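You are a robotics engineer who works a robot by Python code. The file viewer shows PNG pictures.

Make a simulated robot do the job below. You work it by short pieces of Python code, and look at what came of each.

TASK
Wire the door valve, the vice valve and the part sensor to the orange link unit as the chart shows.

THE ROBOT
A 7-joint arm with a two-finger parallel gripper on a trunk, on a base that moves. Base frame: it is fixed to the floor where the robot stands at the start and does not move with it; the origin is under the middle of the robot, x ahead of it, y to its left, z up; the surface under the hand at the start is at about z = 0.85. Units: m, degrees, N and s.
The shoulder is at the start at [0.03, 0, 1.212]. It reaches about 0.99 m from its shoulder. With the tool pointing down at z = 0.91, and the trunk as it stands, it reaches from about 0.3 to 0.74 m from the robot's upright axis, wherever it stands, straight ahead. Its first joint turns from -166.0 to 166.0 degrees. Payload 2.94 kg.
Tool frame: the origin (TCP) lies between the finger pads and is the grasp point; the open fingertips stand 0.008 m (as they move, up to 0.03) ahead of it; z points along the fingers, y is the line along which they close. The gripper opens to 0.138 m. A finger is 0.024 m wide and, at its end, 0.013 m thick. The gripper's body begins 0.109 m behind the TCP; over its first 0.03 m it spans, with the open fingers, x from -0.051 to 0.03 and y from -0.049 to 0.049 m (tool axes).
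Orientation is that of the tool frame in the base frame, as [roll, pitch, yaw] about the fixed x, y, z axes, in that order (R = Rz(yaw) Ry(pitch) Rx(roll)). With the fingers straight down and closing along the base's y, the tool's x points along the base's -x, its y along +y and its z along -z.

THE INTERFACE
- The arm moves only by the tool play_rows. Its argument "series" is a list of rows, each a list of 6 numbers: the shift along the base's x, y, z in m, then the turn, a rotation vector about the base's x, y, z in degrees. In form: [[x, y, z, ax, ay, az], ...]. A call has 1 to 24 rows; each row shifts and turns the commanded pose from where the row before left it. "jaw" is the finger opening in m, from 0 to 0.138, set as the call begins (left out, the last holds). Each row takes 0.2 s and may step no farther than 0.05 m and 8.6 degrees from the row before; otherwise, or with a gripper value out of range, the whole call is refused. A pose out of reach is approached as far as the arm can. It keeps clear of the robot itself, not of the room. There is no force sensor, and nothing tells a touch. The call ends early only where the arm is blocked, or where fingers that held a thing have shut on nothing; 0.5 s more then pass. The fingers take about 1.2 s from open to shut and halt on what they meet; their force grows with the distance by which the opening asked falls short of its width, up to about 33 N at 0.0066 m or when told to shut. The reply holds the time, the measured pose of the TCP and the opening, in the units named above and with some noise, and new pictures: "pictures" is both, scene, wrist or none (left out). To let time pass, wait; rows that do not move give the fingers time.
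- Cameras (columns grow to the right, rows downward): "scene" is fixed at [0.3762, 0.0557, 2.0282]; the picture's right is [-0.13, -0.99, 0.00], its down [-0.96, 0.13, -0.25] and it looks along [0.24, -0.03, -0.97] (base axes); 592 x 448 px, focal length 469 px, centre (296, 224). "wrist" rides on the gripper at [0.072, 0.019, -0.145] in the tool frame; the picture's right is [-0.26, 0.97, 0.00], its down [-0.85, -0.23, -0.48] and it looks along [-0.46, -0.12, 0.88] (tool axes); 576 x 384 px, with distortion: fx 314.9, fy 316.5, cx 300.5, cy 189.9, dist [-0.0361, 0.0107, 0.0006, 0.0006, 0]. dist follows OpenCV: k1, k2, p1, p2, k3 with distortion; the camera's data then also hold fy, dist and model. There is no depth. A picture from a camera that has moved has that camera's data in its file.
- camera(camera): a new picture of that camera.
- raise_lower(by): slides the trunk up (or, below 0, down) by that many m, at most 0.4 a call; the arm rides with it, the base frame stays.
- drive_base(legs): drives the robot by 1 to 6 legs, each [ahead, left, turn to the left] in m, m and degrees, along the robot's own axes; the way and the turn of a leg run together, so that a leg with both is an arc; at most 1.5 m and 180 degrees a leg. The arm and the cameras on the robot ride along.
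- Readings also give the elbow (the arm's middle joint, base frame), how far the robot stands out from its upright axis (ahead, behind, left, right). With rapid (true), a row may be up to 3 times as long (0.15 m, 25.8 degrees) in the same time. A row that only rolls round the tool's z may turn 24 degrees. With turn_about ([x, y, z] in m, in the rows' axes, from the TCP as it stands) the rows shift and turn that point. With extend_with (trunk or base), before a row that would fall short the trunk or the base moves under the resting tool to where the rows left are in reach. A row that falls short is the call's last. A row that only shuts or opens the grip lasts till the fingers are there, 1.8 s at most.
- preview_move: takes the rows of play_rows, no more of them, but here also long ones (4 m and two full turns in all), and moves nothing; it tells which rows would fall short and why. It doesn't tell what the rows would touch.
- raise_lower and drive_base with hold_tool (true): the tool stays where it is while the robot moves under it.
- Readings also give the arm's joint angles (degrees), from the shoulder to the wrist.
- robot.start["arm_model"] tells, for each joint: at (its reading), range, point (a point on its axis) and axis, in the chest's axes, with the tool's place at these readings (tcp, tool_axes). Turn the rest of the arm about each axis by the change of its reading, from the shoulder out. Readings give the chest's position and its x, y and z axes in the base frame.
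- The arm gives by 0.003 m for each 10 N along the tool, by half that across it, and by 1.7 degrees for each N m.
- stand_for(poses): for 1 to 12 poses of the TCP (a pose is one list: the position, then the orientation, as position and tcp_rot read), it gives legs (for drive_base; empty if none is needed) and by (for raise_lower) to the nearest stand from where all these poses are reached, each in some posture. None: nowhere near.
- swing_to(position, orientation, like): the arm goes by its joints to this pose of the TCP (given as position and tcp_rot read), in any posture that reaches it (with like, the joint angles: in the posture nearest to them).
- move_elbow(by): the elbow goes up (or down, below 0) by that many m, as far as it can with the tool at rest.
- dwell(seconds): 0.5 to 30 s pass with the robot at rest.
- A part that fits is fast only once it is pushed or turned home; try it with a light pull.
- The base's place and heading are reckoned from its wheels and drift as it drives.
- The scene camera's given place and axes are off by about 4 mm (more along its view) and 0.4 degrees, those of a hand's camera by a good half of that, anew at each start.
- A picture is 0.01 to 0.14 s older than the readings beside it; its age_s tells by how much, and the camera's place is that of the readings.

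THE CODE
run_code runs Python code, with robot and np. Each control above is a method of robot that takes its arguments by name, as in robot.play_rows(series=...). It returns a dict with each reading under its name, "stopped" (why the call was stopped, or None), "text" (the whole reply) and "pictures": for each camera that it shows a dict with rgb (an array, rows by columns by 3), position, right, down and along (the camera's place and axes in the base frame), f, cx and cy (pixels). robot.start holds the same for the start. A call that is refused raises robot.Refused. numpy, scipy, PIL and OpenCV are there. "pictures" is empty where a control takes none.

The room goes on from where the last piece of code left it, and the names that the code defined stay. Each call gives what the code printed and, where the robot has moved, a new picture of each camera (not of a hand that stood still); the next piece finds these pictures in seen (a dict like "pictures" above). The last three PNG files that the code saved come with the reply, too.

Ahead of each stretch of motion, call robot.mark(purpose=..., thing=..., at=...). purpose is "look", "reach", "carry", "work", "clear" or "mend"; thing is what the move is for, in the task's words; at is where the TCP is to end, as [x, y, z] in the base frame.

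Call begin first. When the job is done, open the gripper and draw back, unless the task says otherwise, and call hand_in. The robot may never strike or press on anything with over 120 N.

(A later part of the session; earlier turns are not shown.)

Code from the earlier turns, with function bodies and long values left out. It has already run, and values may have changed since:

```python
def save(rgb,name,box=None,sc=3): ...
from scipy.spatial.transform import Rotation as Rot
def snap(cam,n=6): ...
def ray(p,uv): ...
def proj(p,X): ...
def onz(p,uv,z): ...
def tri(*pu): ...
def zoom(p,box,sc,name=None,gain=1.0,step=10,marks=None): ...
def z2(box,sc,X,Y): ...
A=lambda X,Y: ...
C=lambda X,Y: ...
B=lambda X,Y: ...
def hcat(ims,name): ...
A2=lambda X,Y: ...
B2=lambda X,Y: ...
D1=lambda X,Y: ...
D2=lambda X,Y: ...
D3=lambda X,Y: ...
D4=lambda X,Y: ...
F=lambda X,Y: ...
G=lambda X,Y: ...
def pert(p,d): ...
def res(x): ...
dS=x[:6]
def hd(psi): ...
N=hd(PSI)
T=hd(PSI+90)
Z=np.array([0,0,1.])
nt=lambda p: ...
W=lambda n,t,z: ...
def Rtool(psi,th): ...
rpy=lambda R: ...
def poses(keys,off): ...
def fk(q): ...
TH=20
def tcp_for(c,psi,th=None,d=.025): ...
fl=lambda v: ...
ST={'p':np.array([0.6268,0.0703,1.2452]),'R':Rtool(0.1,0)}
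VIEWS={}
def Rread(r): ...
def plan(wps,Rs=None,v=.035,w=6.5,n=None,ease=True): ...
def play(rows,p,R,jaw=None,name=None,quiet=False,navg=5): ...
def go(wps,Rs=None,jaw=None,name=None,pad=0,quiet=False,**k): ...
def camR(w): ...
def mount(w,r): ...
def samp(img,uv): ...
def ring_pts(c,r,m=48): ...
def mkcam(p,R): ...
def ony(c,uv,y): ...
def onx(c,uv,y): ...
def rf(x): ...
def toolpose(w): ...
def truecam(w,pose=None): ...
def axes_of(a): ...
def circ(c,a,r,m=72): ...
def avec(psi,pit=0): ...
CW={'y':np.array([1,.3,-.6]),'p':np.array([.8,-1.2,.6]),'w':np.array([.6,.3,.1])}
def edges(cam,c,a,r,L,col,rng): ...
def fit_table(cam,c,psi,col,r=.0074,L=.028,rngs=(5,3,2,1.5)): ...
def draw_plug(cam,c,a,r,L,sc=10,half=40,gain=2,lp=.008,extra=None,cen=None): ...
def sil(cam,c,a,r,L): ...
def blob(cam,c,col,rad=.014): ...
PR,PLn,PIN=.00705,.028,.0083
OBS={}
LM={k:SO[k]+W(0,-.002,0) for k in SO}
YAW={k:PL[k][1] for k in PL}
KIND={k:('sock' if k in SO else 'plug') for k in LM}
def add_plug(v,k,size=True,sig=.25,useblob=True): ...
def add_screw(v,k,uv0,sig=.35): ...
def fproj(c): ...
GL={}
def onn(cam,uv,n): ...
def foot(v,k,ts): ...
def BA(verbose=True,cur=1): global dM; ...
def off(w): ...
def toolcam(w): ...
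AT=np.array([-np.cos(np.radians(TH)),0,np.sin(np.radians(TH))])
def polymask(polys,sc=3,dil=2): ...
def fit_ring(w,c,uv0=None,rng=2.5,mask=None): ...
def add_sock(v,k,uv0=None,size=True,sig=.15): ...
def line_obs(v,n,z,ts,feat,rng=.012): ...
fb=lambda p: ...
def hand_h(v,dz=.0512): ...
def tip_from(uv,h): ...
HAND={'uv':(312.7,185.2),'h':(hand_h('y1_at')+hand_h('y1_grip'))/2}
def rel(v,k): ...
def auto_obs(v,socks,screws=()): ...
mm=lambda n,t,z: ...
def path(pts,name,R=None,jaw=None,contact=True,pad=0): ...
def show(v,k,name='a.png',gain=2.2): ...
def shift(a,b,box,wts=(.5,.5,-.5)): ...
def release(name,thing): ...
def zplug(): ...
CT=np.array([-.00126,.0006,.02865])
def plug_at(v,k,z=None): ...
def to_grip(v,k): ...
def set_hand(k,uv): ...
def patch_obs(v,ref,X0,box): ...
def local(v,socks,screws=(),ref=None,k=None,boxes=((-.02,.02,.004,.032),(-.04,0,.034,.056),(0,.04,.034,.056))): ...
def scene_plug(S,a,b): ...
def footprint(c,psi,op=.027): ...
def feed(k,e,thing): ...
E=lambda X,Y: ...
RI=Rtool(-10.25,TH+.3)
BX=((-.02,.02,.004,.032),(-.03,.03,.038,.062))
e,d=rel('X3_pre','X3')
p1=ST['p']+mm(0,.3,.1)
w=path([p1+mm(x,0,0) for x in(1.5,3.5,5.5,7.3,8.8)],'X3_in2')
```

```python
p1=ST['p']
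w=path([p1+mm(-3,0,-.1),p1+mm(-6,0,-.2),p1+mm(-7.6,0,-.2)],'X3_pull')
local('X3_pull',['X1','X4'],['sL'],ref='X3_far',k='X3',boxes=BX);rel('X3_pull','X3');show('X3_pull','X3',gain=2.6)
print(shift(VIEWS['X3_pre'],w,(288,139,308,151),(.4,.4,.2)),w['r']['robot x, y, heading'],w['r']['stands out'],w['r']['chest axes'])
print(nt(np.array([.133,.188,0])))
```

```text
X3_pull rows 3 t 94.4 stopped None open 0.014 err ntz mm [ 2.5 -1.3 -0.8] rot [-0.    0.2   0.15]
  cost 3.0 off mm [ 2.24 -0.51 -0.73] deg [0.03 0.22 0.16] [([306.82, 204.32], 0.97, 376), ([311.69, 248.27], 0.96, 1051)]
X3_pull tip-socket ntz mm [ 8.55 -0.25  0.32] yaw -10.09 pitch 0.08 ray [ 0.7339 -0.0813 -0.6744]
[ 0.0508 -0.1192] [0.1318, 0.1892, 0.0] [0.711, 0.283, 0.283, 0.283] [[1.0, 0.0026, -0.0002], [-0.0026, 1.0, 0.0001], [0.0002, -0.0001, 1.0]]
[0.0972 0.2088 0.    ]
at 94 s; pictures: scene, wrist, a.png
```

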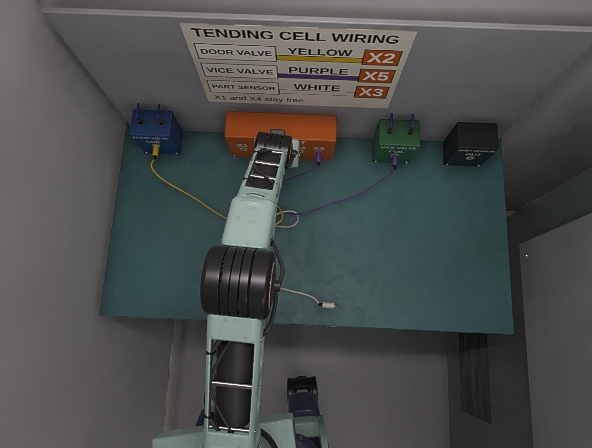

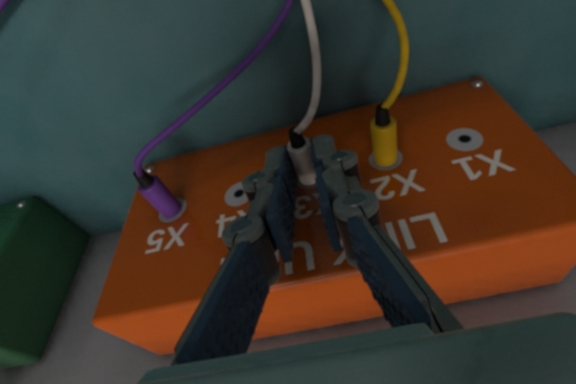

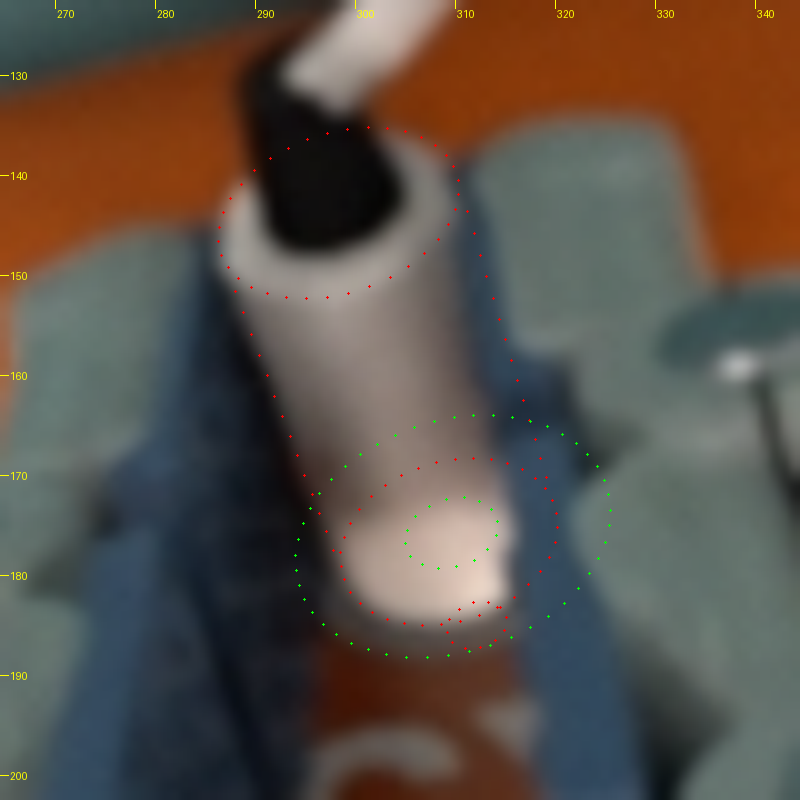

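```python
def release(name,thing,jaw=.027):
    p1=ST['p'];d=-ST['R'][:,2];d=d-.15*N;d/=np.linalg.norm(d)
    robot.mark(purpose='clear',thing=thing,at=fl(p1+.045*d))
    return path([p1,p1,p1+.003*d,p1+.014*d,p1+.03*d,p1+.045*d],name,jaw=jaw,contact=False)
w=release('X3_rel','white cable plug in X3',.025)
zoom(w,(130,70,470,240),4.5,'a.png',2,step=50)
LM['wC']=LM['wB'].copy();KIND['wC']='plug';YAW['wC']=YAW['wB']
R=Rtool(YAW['wC'],TH);g=LM['wC']-R@CT-mm(.1,-1,0);p0=ST['p']
wp=[p0+W(-.045,-.012,.018),g+W(.045,.008,.08),g+.026*Z]
rows,_,_=plan(wp,[None,None,R],w=7.8);pv=robot.preview_move(series=rows.tolist()+[[0,0,-.03,0,0,0]])['text'];print(pv)
if pv.startswith('every'):
    robot.mark(purpose='reach',thing='second white cable plug',at=fl(g))
    w=go(wp,[None,None,R],name='wC_lo',w=7.8)
    f=add_plug('wC_lo','wC',size=False,sig=.3,useblob=True)
    draw_plug(truecam(w),f[0],avec(f[1]),PR,PLn,sc=8,half=60,gain=1.5,lp=PIN,extra=footprint(f[0],f[1],.025)).save('c.png')
```

```text
X3_rel rows 6 t 96.3 stopped None open 0.0246 err ntz mm [ 1.8 -0.6 -0.9] rot [-0.    0.1   0.15]
every row is in reach
wC_lo rows 19 t 100.6 stopped None open 0.0246 err ntz mm [ 2.5 -0.6 -0.7] rot [-0.   -0.09  0.41]
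  q [-14.9, 40.1, -39.6, 135.4, 23.8, 10.6, 61.8] elbow [0.3648 0.3021 1.4705] chest [0.1333, 0.1873, 1.2128]
  wC_lo wC [ 0.4468 -0.0318  0.8572] [-102.377     0.0069    0.028     0.0099]
at 101 s; pictures: scene, wrist, a.png, c.png
```

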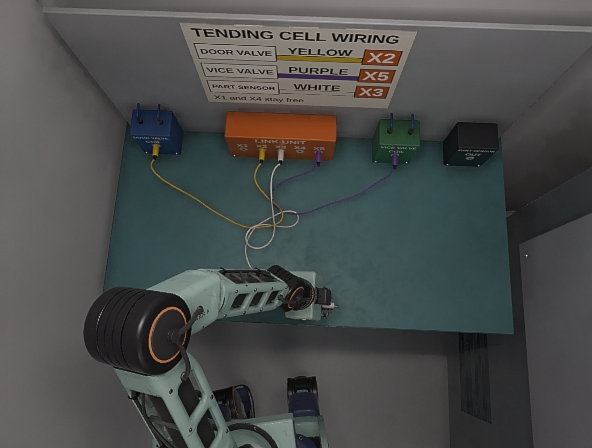

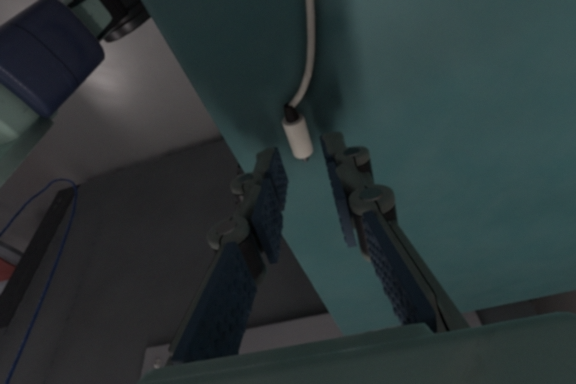

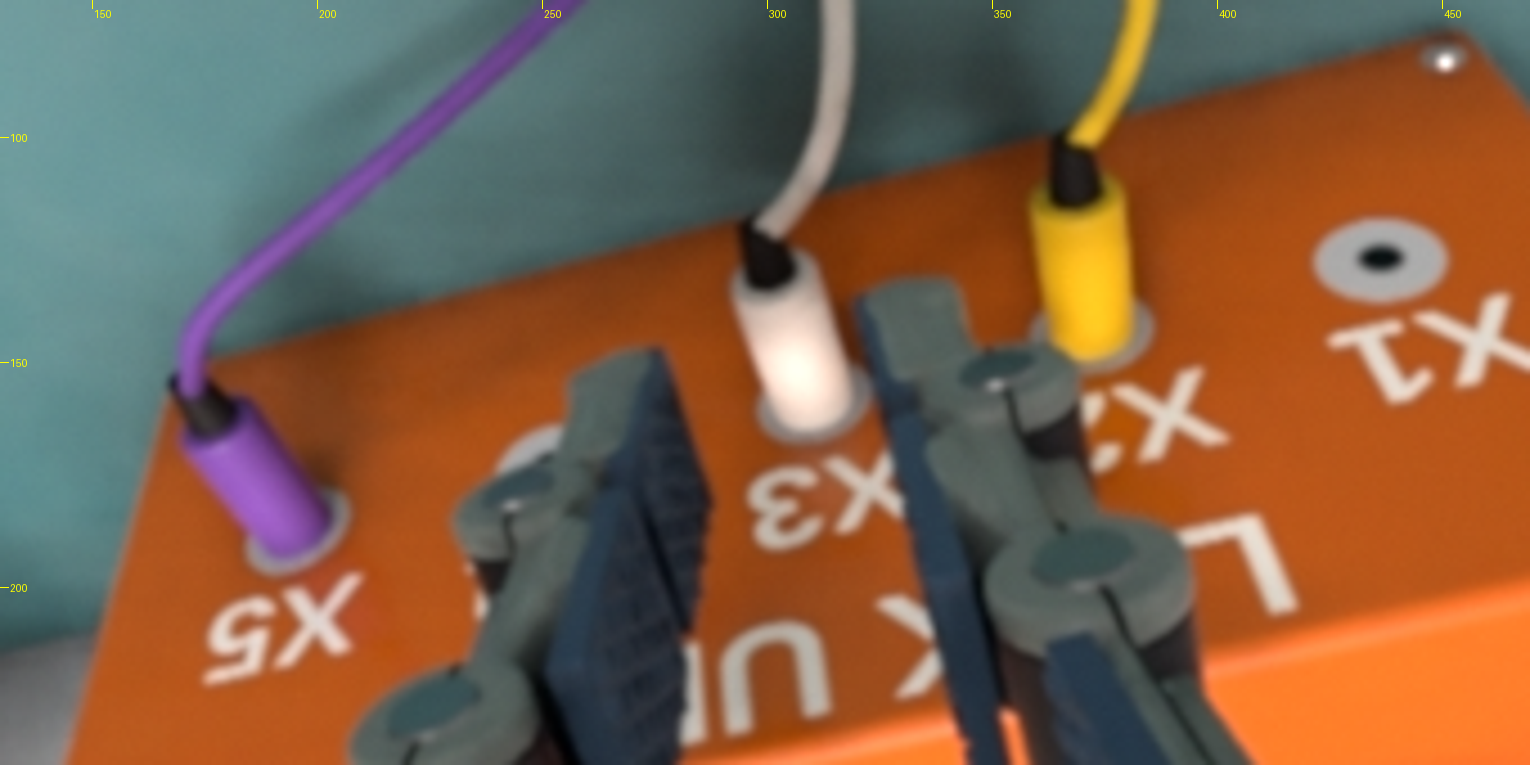

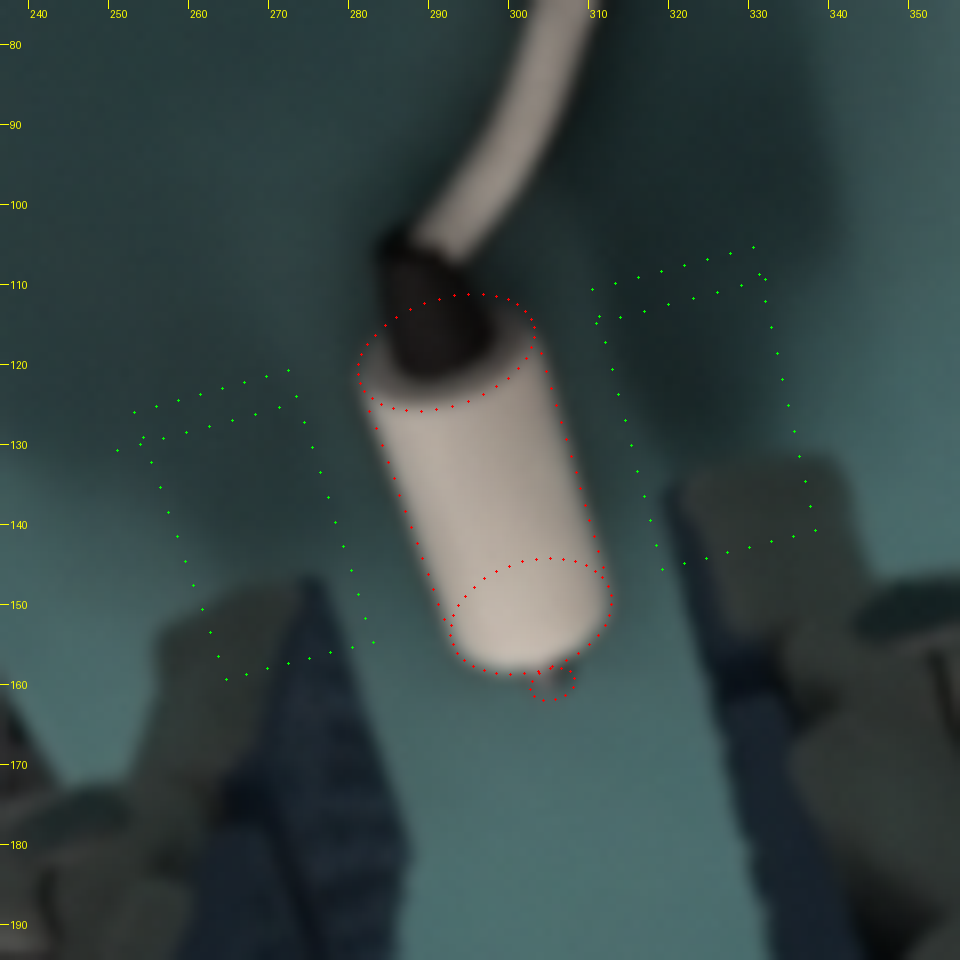

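```python
BA(['wC']);d=to_grip('wC_lo','wC')
R=Rtool(YAW['wC']-.1,TH)
go([ST['p']+d+(ST['R']-R)@CT-.0004*hd(-102)-.0004*Z],R,name='wC_at',v=.012,quiet=True)
w=path([ST['p']],'wC_grip',jaw=0.)
hcat([draw_plug(toolcam(VIEWS[v]),CT,AT,PR,PLn,gain=1.8,lp=PIN) for v in['wC_at','wC_grip']],'a.png')
add_plug('wC_at','wC',size=False,sig=.3,useblob=False)
S=pert(snap('scene',10),dS)
zoom(S,(215,160,325,275),11,'b.png',1.4)
```

```text
BA cost 228.9 dof 531 mount [-0.84 -1.28  1.88] [ 0.01 -0.09  0.02] tip 0.0297 sizes [10.22  7.05  7.05  7.05]
 zsock,zplug,zscrew [0.9095 0.8572 0.8618] sd [0.0004 0.0008 0.0004] yaw -10.25 n 0.8259 cmd off [ 0.47 -0.11 -0.24] [-0.08  0.07  0.04]
  outlier ('v1', 'sL') [-0.24  0.95] 
   wC [0.4452 0.0489 0.8572] [0.0005 0.0007 0.0008]
to grip mm [ -2.   -0.1 -25.3] [array([ 0.0009, -0.0004, -0.0006]), array([-0.0217, -0.0597,  0.2436])]
wC_at rows 4 t 101.8 stopped None open 0.0246 err ntz mm [ 1.3 -0.9 -0.7] rot [-0.1  -0.09 -0.09]
wC_grip rows 1 t 102.6 stopped None open 0.0137 err ntz mm [ 1.4 -0.8 -0.6] rot [-0.1  -0.09 -0.09]
  wC_at wC [ 0.4473 -0.0336  0.8572] [-102.333     0.0069    0.0287    0.0881]
at 103 s; pictures: scene, wrist, a.png, b.png
```

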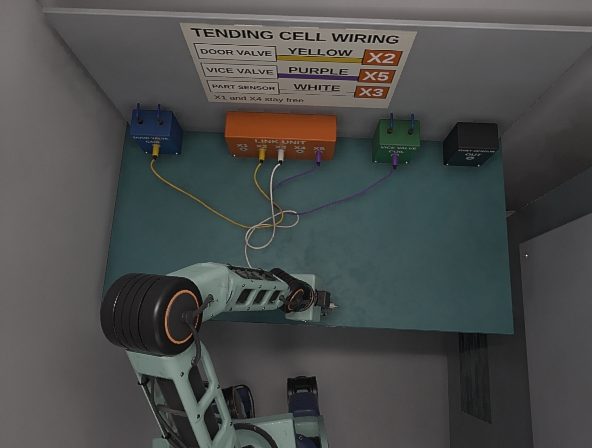

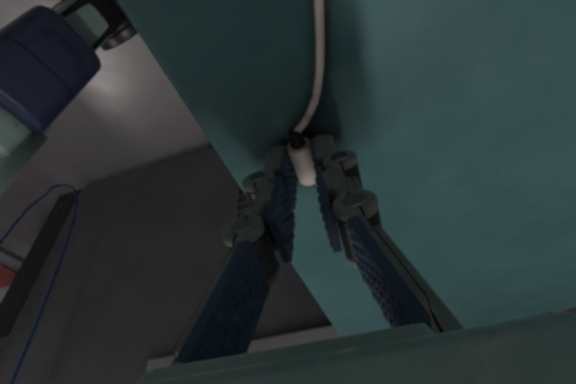

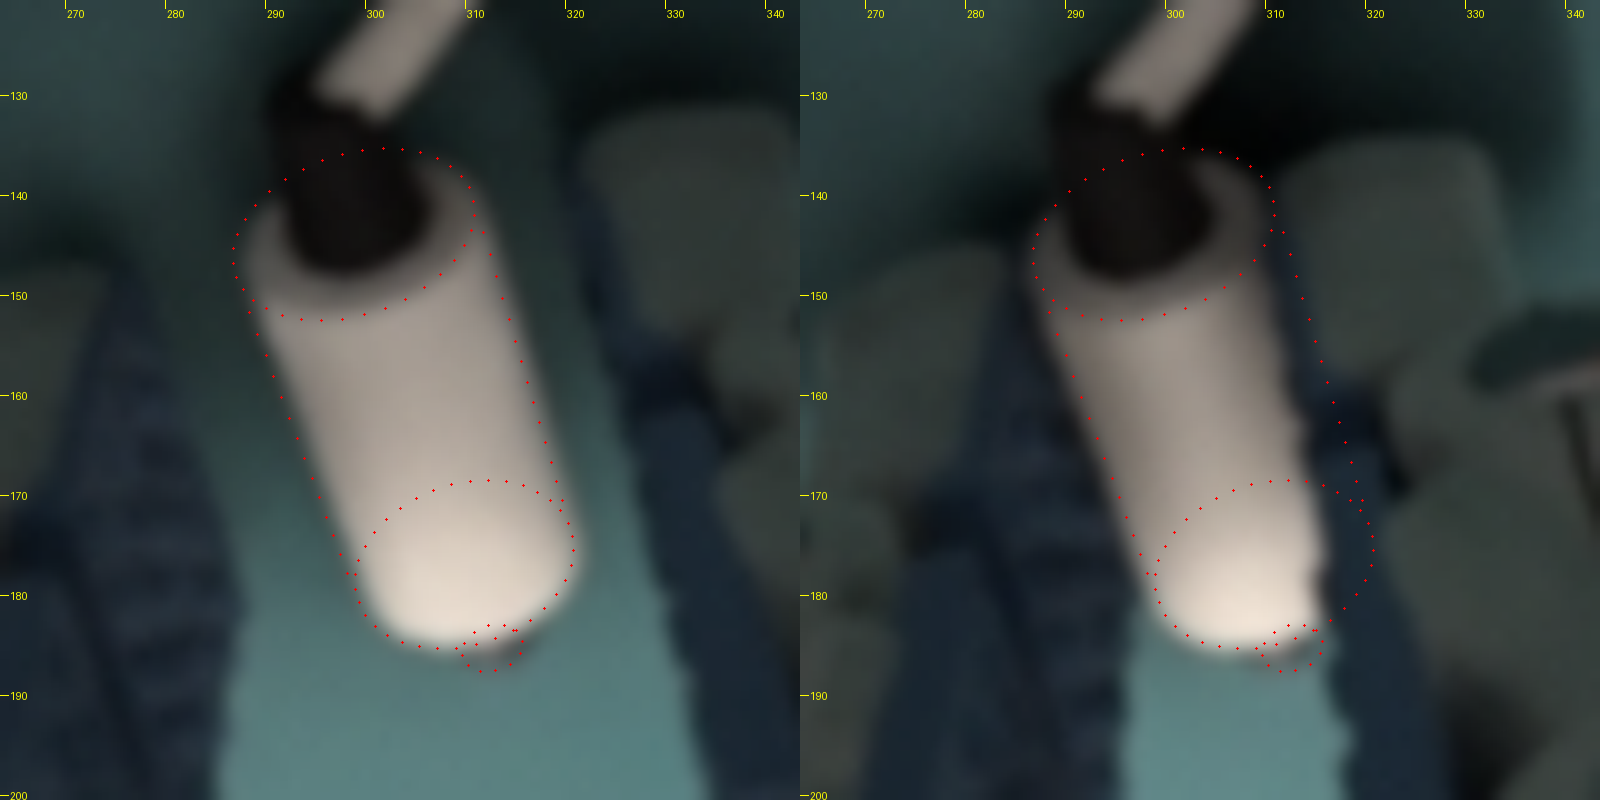

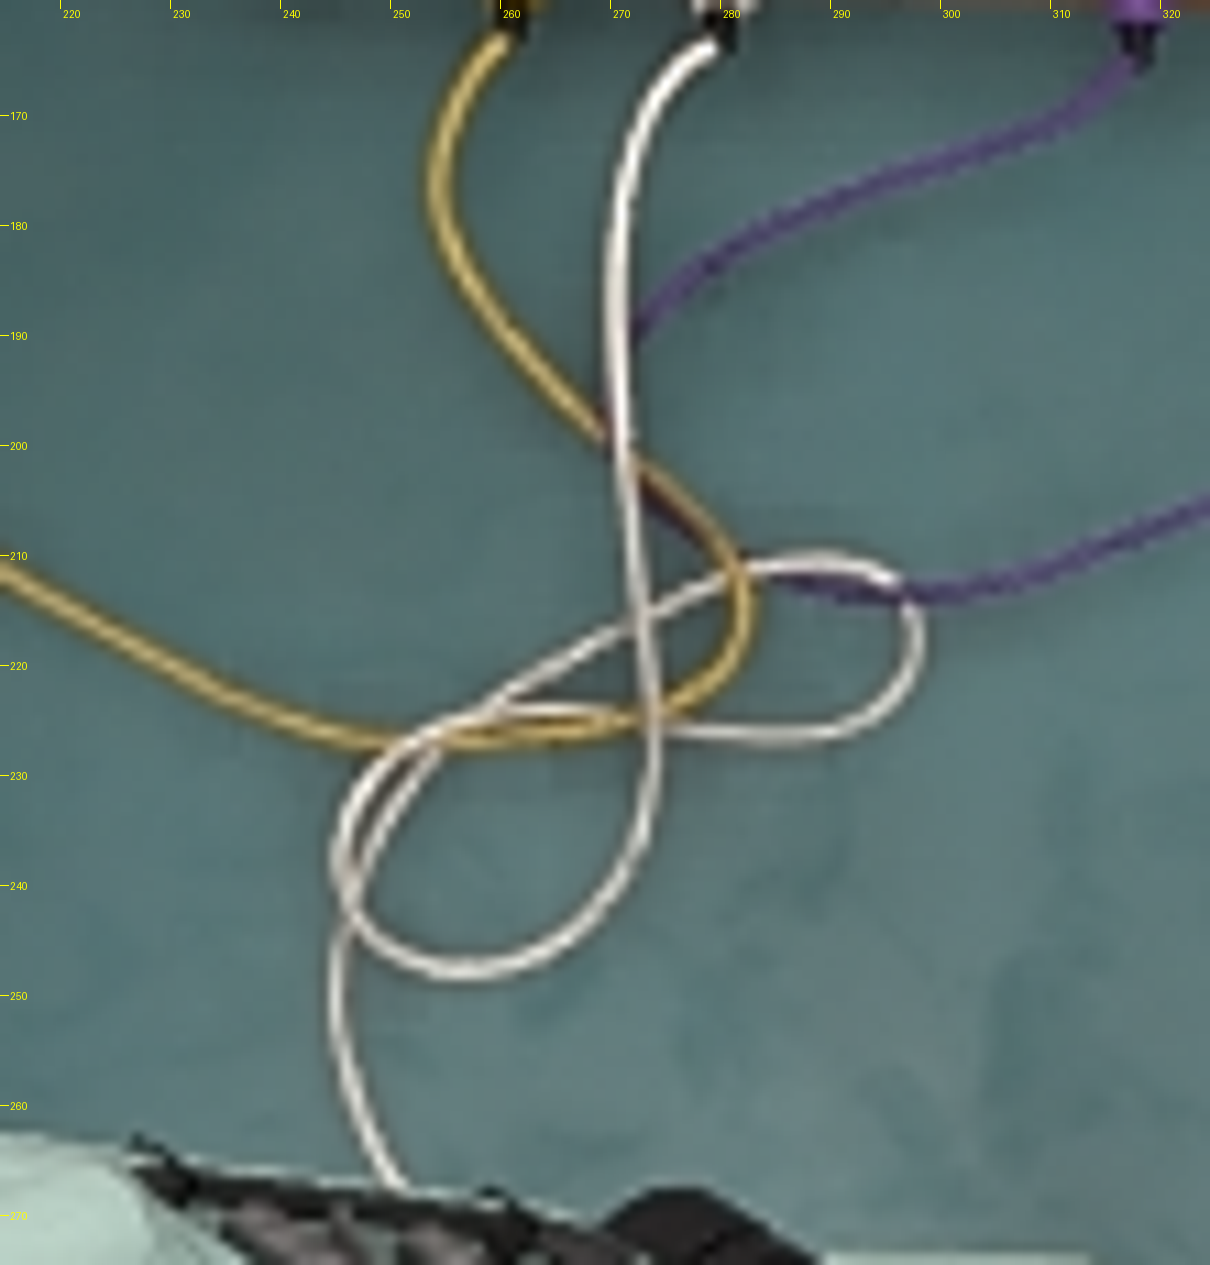

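```python
OBS['wC_grip','wC']=(OBS['wC_at','wC'][0]+[-.3,0],.5,None,None)
BA(['wC','sens']);tip=set_hand('wC',(312.4,185.6))
robot.mark(purpose='carry',thing='second white cable plug to part sensor',at=fl(LM['sens']+PIN*N-RI@tip))
R=Rtool(-28,TH);p0=ST['p'];tg=W(.675,-.035,.905)-R@CT
w=go([p0+W(.018,-.012,.026),(p0+tg)/2+W(0,-.008,.016),tg],[None,None,R],name='wC_mid',v=.03,w=7.8)
S=pert(snap('scene',6),dS)
zoom(S,(120,110,510,330),4,'a.png',1.8,step=50)
```

```text
BA cost 241.6 dof 553 mount [-0.86 -1.29  1.92] [ 0.01 -0.09  0.02] tip 0.0297 sizes [10.22  7.05  7.05  7.05]
 zsock,zplug,zscrew [0.9095 0.8572 0.8618] sd [0.0004 0.0008 0.0004] yaw -10.25 n 0.8259 cmd off [ 0.48 -0.17 -0.26] [-0.08  0.06  0.04]
  outlier ('v1', 'sL') [-0.24  0.95] 
   sens [ 0.8261 -0.2962  0.9095] [0.0004 0.0005 0.0004]
   wC [0.4455 0.0488 0.8572] [0.0003 0.0007 0.0008]
h [-0.0262 -0.0259] centre [-0.0011  0.0004  0.0281] pitch at grip 0.09
wC_mid rows 16 t 106.3 stopped None open 0.0137 err ntz mm [ 3.8 -1.6  0.1] rot [-0.15 -0.16  0.27]
  q [42.9, 43.3, 8.8, 101.5, -10.6, 15.8, 0.0] elbow [0.3568 0.0736 1.4492] chest [0.1334, 0.1874, 1.2128]
at 106 s; pictures: scene, wrist, a.png
```

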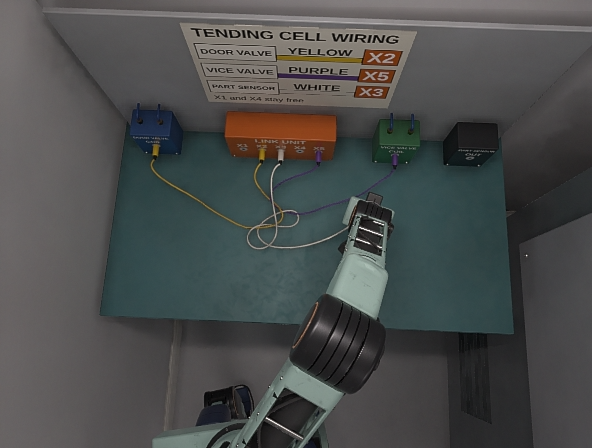

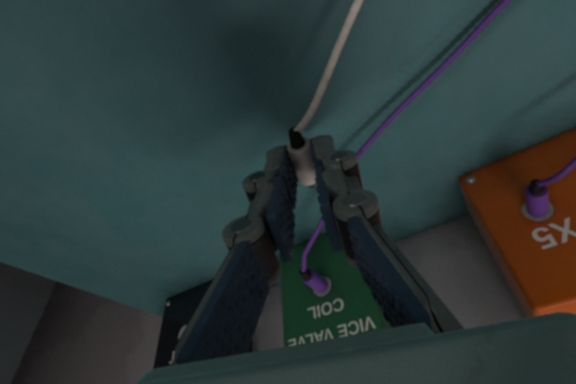

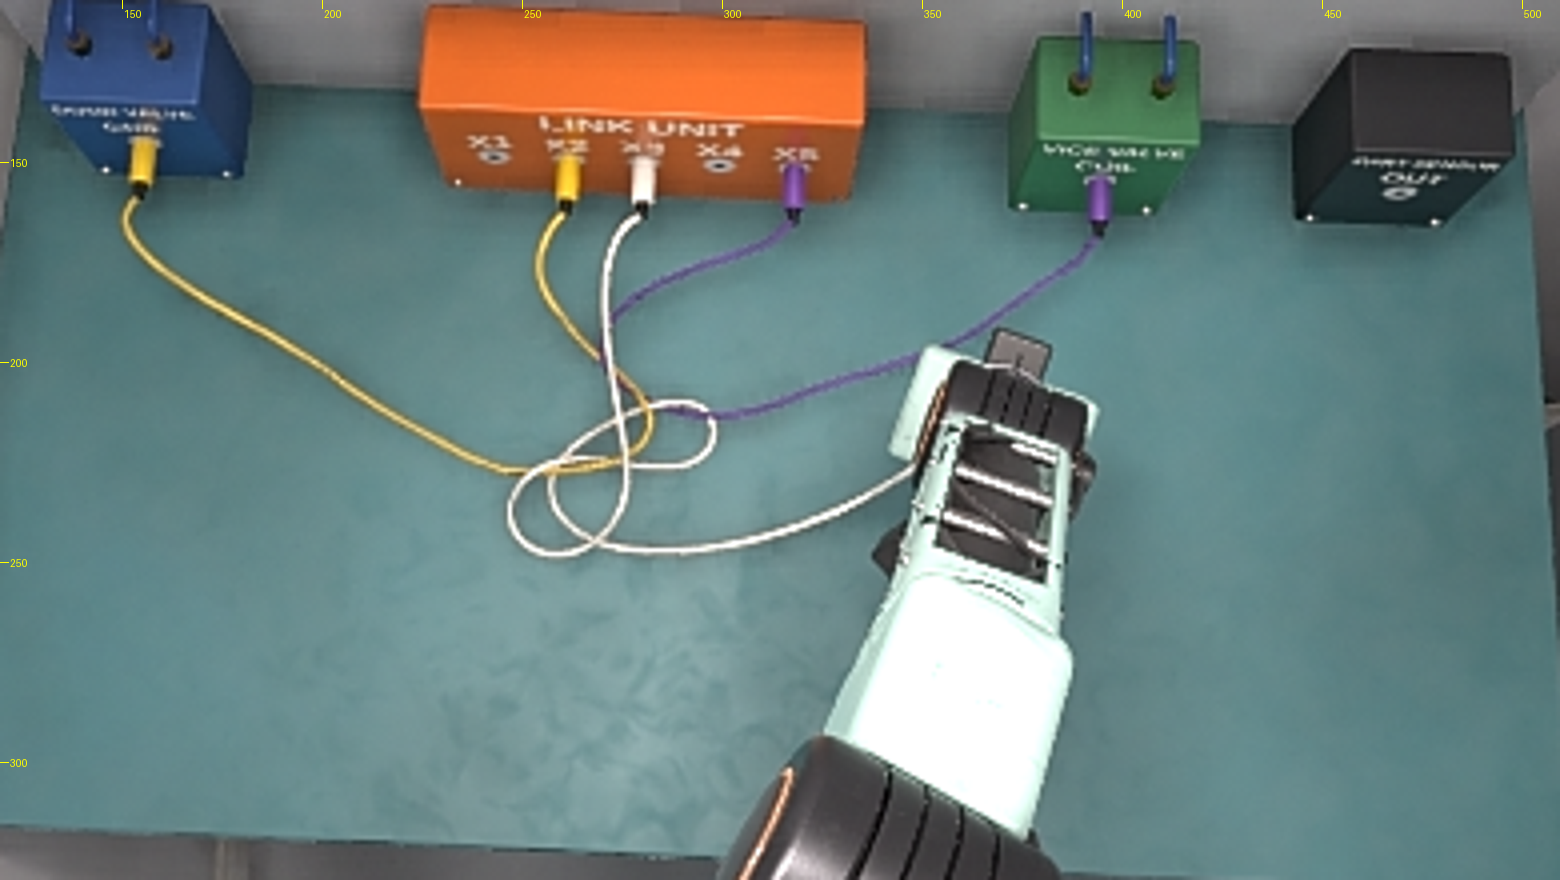

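```python
dv=-0.2*T
r=robot.drive_base(legs=[[float(dv[0]),float(dv[1]),0]]);print(r['text'])
w=snap('wrist',6);w.update(r={k:v for k,v in r.items() if k!='pictures'},stand=2)
pp,RRm=toolpose(w);print('tcp',nt(pp),nt(np.array(r['position'])),'expected',nt(ST['p']+dv),Rot.from_matrix(RRm@ST['R'].T).as_rotvec(degrees=True),Rot.from_matrix(Rread(r)@ST['R'].T).as_rotvec(degrees=True))
VIEWS['v2']=w
S=pert(snap('scene',6),dS)
zoom(S,(120,110,510,330),4,'a.png',1.8,step=50)
zoom(w,(0,0,576,384),2.5,'b.png',2,step=50,marks=proj(truecam(w),[LM[k] for k in['sens','ss1','ss2','sv1','sv2','vice']]))
```

```text
time: 108.5
position: [0.6133, -0.3502, 0.9319]
tcp_rot: [-179.8, 20.1, 152.2]
opening: 0.0137
joint angles: [43.0, 43.4, 8.8, 101.6, -10.6, 15.8, 0.0]
elbow: [0.3296, -0.1888, 1.4488]
trunk travel left (down, up): [-0.433, 0.021]
robot x, y, heading: [0.0981, -0.0099, 0.3]
stands out: [0.544, 0.283, 0.283, 0.378]
chest position: [0.0957, -0.0104, 1.2122]
chest axes: [[1.0, 0.0018, 0.0], [-0.0018, 1.0, 0.0009], [0.0, -0.0009, 1.0]]
tcp [ 0.6671 -0.2329  0.9315] [ 0.666  -0.2349  0.9319] expected [ 0.6644 -0.2322  0.9315] [-0.2257 -0.0457  0.0522] [-0.2128 -0.0005  0.1314]
at 109 s; pictures: scene, wrist, a.png, b.png
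```

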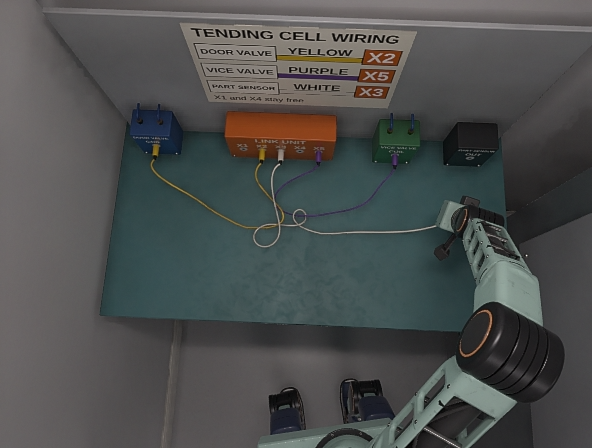

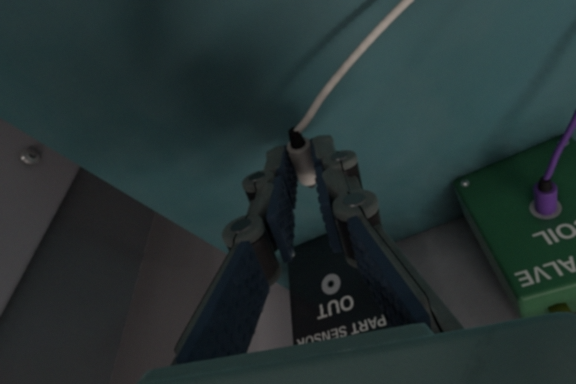

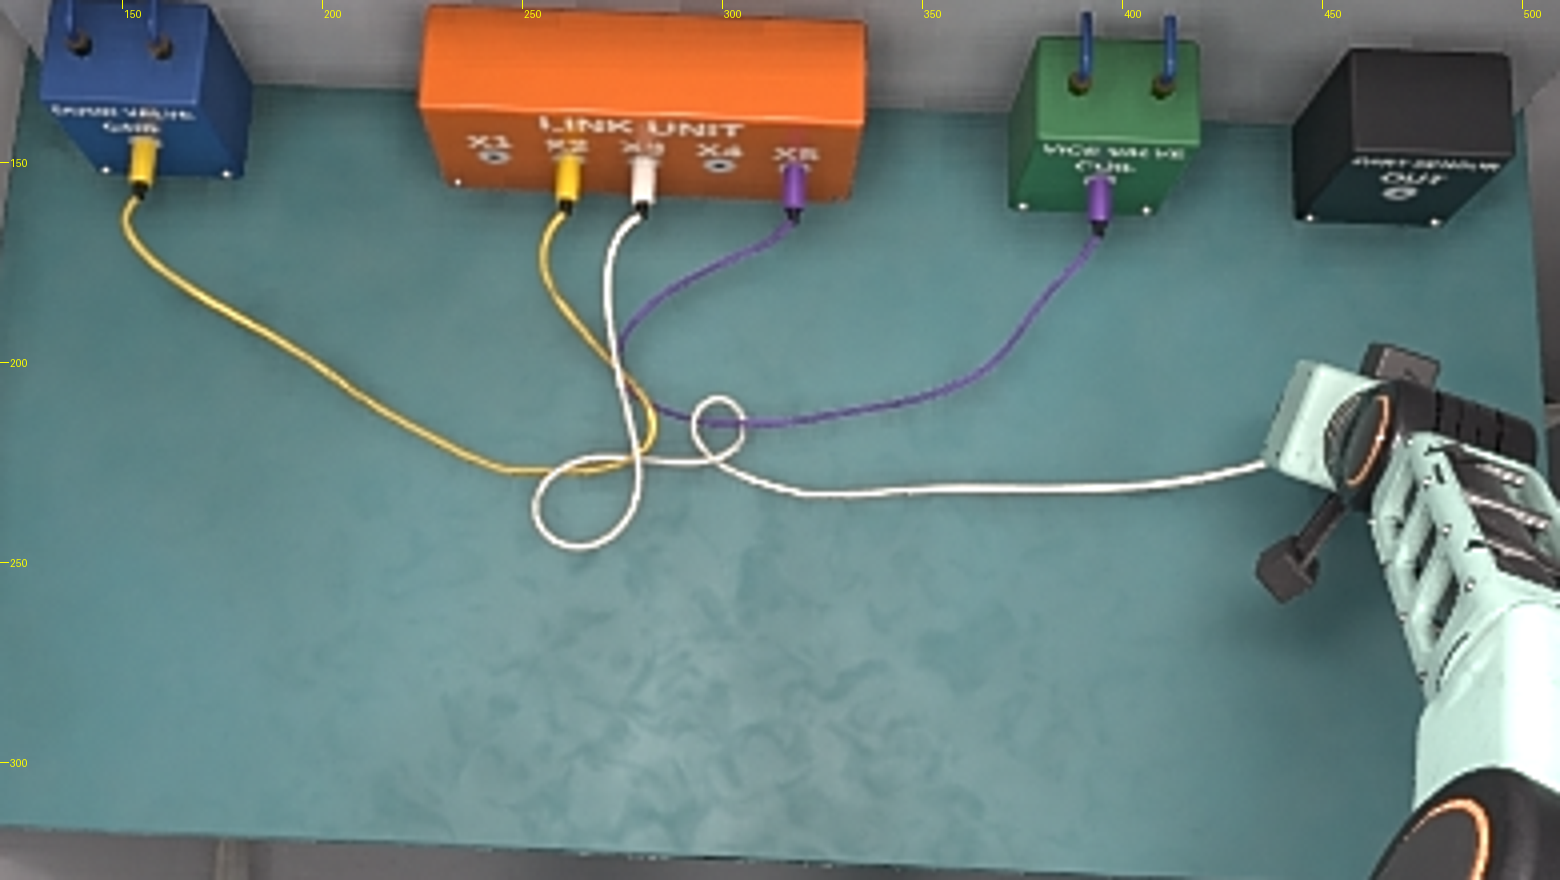

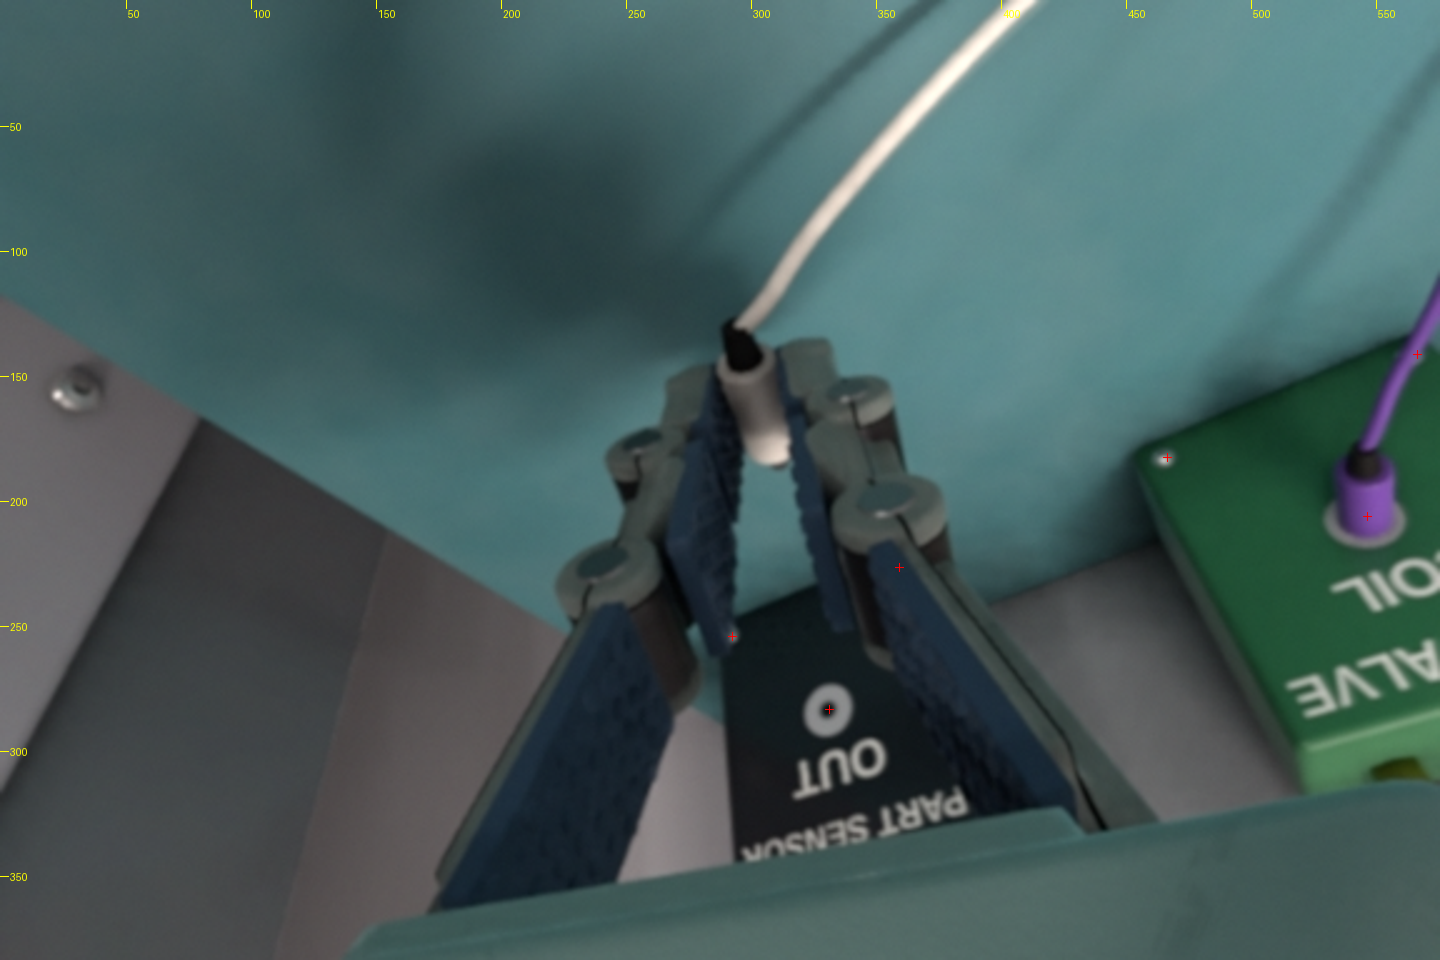

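```python
ST['p']=ST['p']+dv+mm(1,-.8,0);w.update(cp=ST['p'].copy(),cR=ST['R'].copy())
auto_obs('v2',['sens'],['sv2'])
tg=LM['sens']+mm(-35,6,4)-RI@tip-mm(.5,0,-.2)
w=go([ST['p']+(tg-ST['p'])*.5+W(-.005,-.008,0),tg],[None,RI],name='sens_far',v=.02);w['stand']=2
S=pert(snap('scene',6),dS)
zoom(S,(120,110,510,330),4,'a.png',1.8,step=50)
zoom(w,(0,0,576,384),2.5,'b.png',2,step=50,marks=proj(truecam(w),[LM[k] for k in['sens','ss1','ss2','sv1','sv2','vice']]))
```

```text
v2 sens [330.69 283.49] 1.0152 0.087 (64, 64, np.float64(0.897)) pred [331.28 283.34]
sens_far rows 9 t 111.2 stopped None open 0.0137 err ntz mm [0.2 0.6 0.1] rot [-0.28  0.1  -0.05]
  q [52.2, 58.6, 21.9, 71.1, -13.8, 35.2, -22.8] elbow [ 0.3751 -0.1921  1.3679] chest [0.0964, -0.0084, 1.2127]
at 111 s; pictures: scene, wrist, a.png, b.png
```

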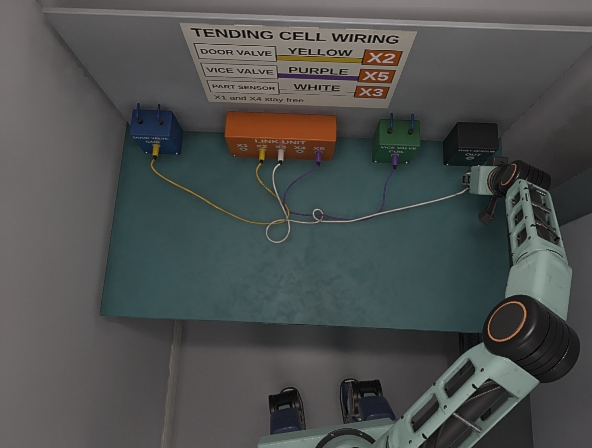

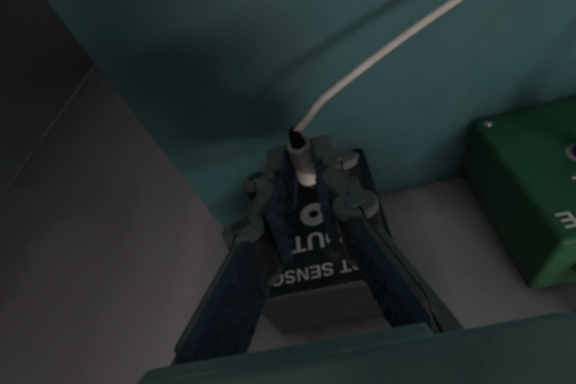

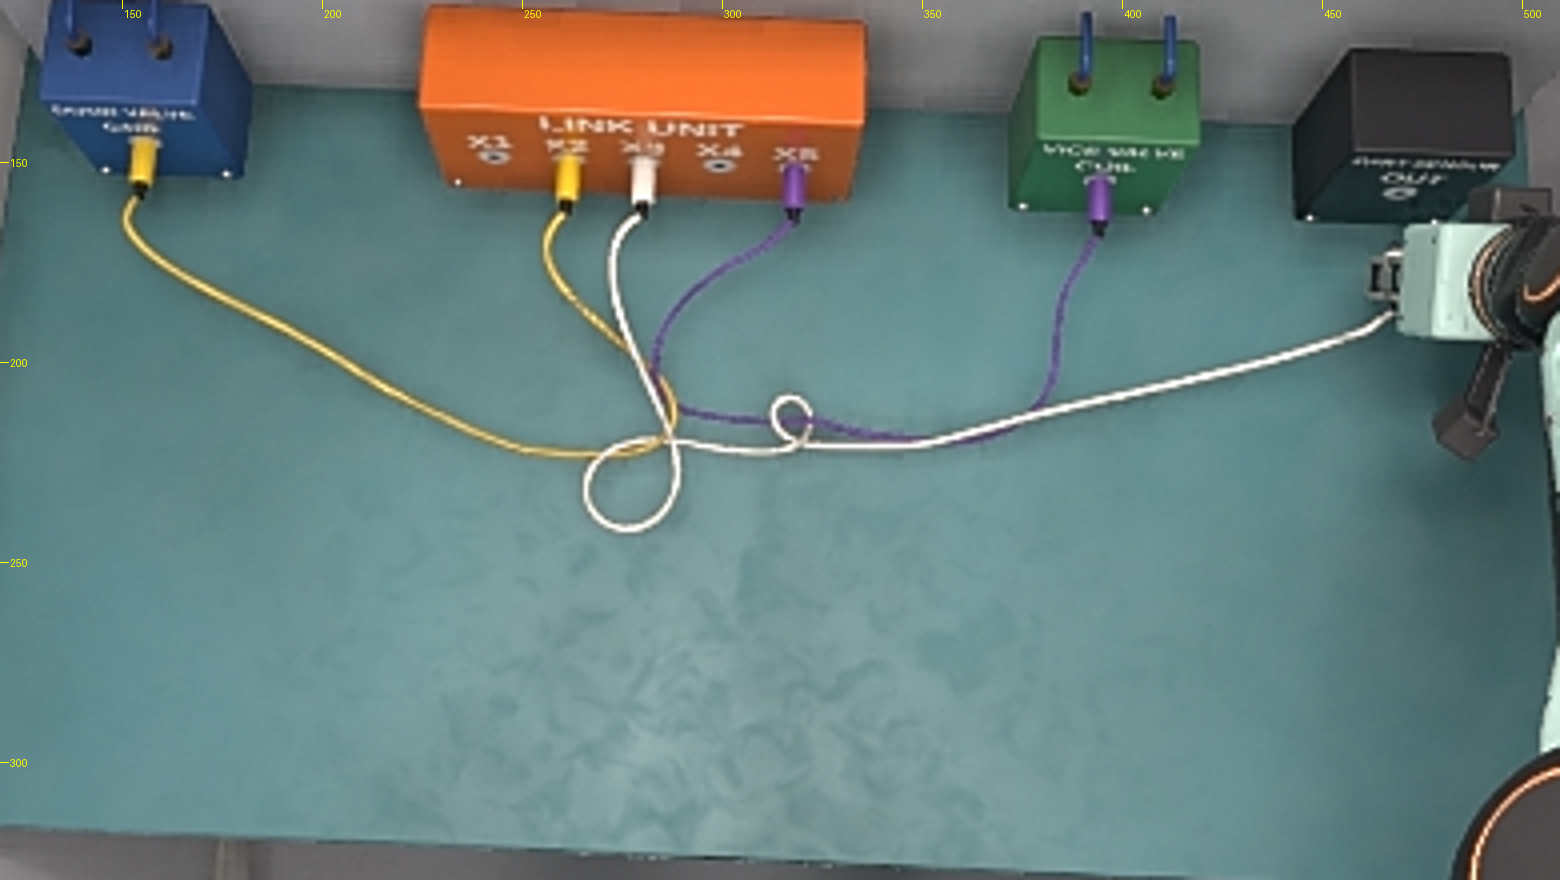

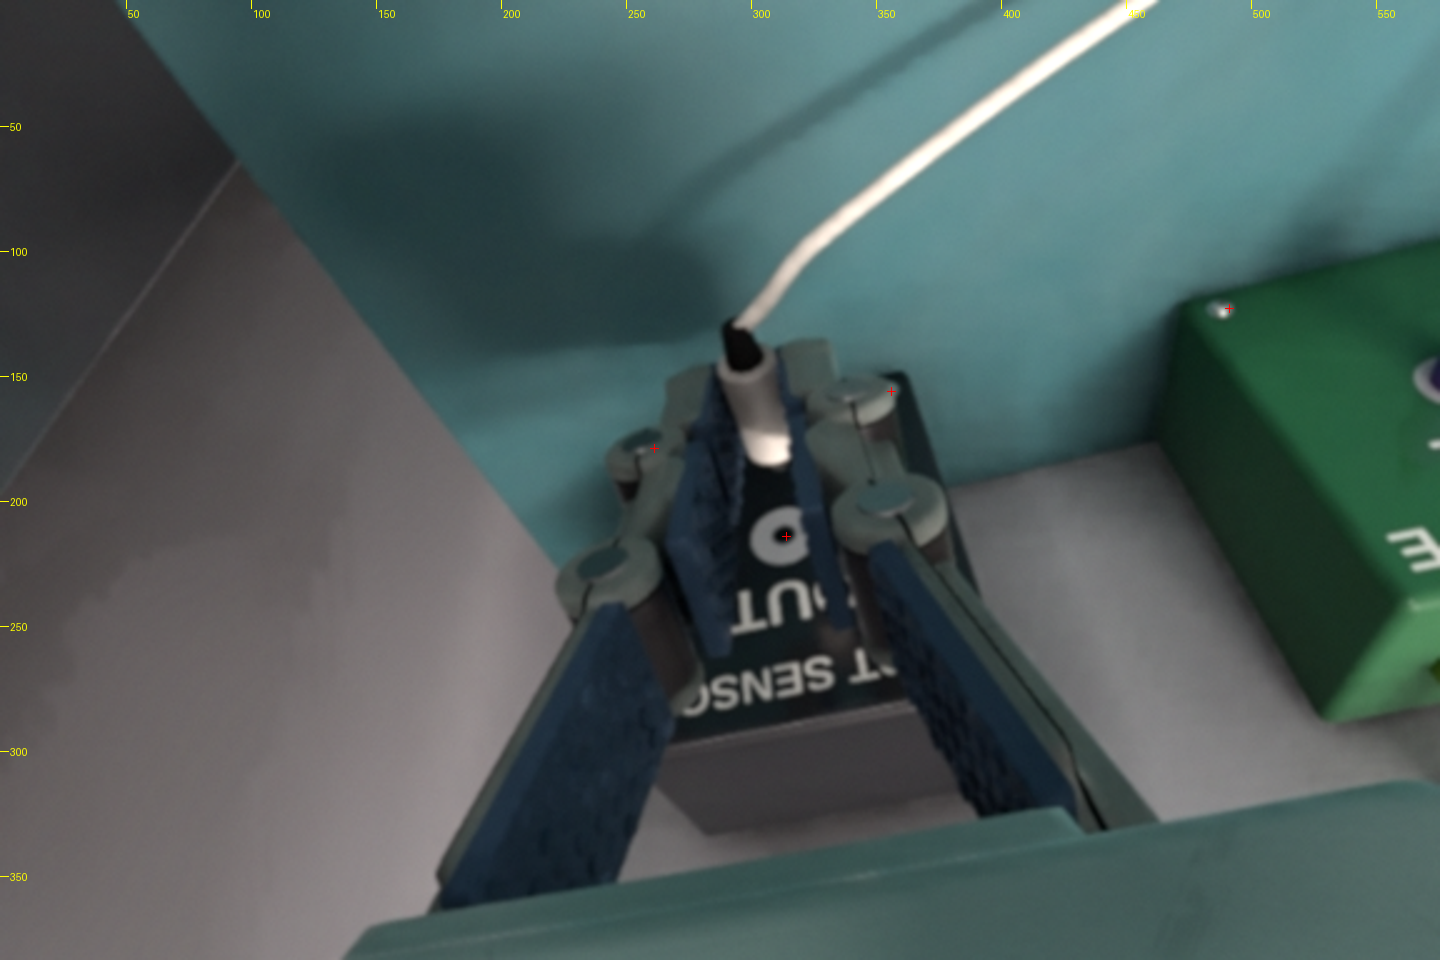

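```python
auto_obs('sens_far',['sens'],['sv2']);o_=OBS['sens_far','sens'];OBS['sens_far','sens']=(o_[0],.15,o_[2],o_[3])
BA(['sens'],cur=2);print(GL['so']);tip=set_hand('wC',HAND['uv']);e,d=rel('sens_far','sens')
w=go([ST['p']-e+mm(-4.8,.3,1.8)],name='sens_pre',v=.015,quiet=True);w['stand']=2
local('sens_pre',[],['sv2','ss1','ss2'],ref='sens_far',k='sens');e,d=rel('sens_pre','sens')
hcat([show('sens_pre','sens',None,2),zoom(w,(292,168,324,200),25,None,2,step=5)],'a.png')
```

```text
sens_far sens [313.15 213.52] 1.0124 0.096 (40, 64, np.float64(0.926)) pred [314.04 214.04]
BA cost 253.8 dof 586 mount [-0.86 -1.32  1.88] [-0.   -0.09  0.01] tip 0.0297 sizes [10.23  7.05  7.05  7.05]
 zsock,zplug,zscrew [0.9095 0.8573 0.8617] sd [0.0004 0.0008 0.0004] yaw -10.35 n 0.8254 cmd off [ 0.3  -0.19  0.1 ] [-0.2  -0.03  0.02]
  outlier ('v1', 'sL') [-0.24  0.96] 
   sens [ 0.8251 -0.2971  0.9096] [0.0005 0.0004 0.0004]
[[-0.0022  0.0012  0.0014]
 [ 0.0002 -0.0002  0.0016]
 [ 0.     -0.     -0.    ]
 [ 0.     -0.     -0.    ]]
h [-0.0262 -0.0259] centre [-0.0011  0.0004  0.0281] pitch at grip 0.09
sens_far tip-socket ntz mm [-34.43   6.69   4.09] yaw -10.3 pitch 0.31 ray [ 0.7375 -0.0871 -0.6697]
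sens_pre rows 4 t 112.5 stopped None open 0.0137 err ntz mm [-0.9 -0.1  0.4] rot [-0.28  0.1  -0.05]
  cost 6.1 off mm [-0.65 -0.   -0.23] deg [-0.26 -0.01 -0.09] [([307.71, 214.65], 0.96, 678), ([308.87, 252.31], 0.98, 951), ([328.04, 253.91], 0.98, 212)]
sens_pre tip-socket ntz mm [-5.53  0.33  1.61] yaw -10.34 pitch 0.31 ray [ 0.7374 -0.0876 -0.6697]
at 112 s; pictures: scene, wrist, a.png
```

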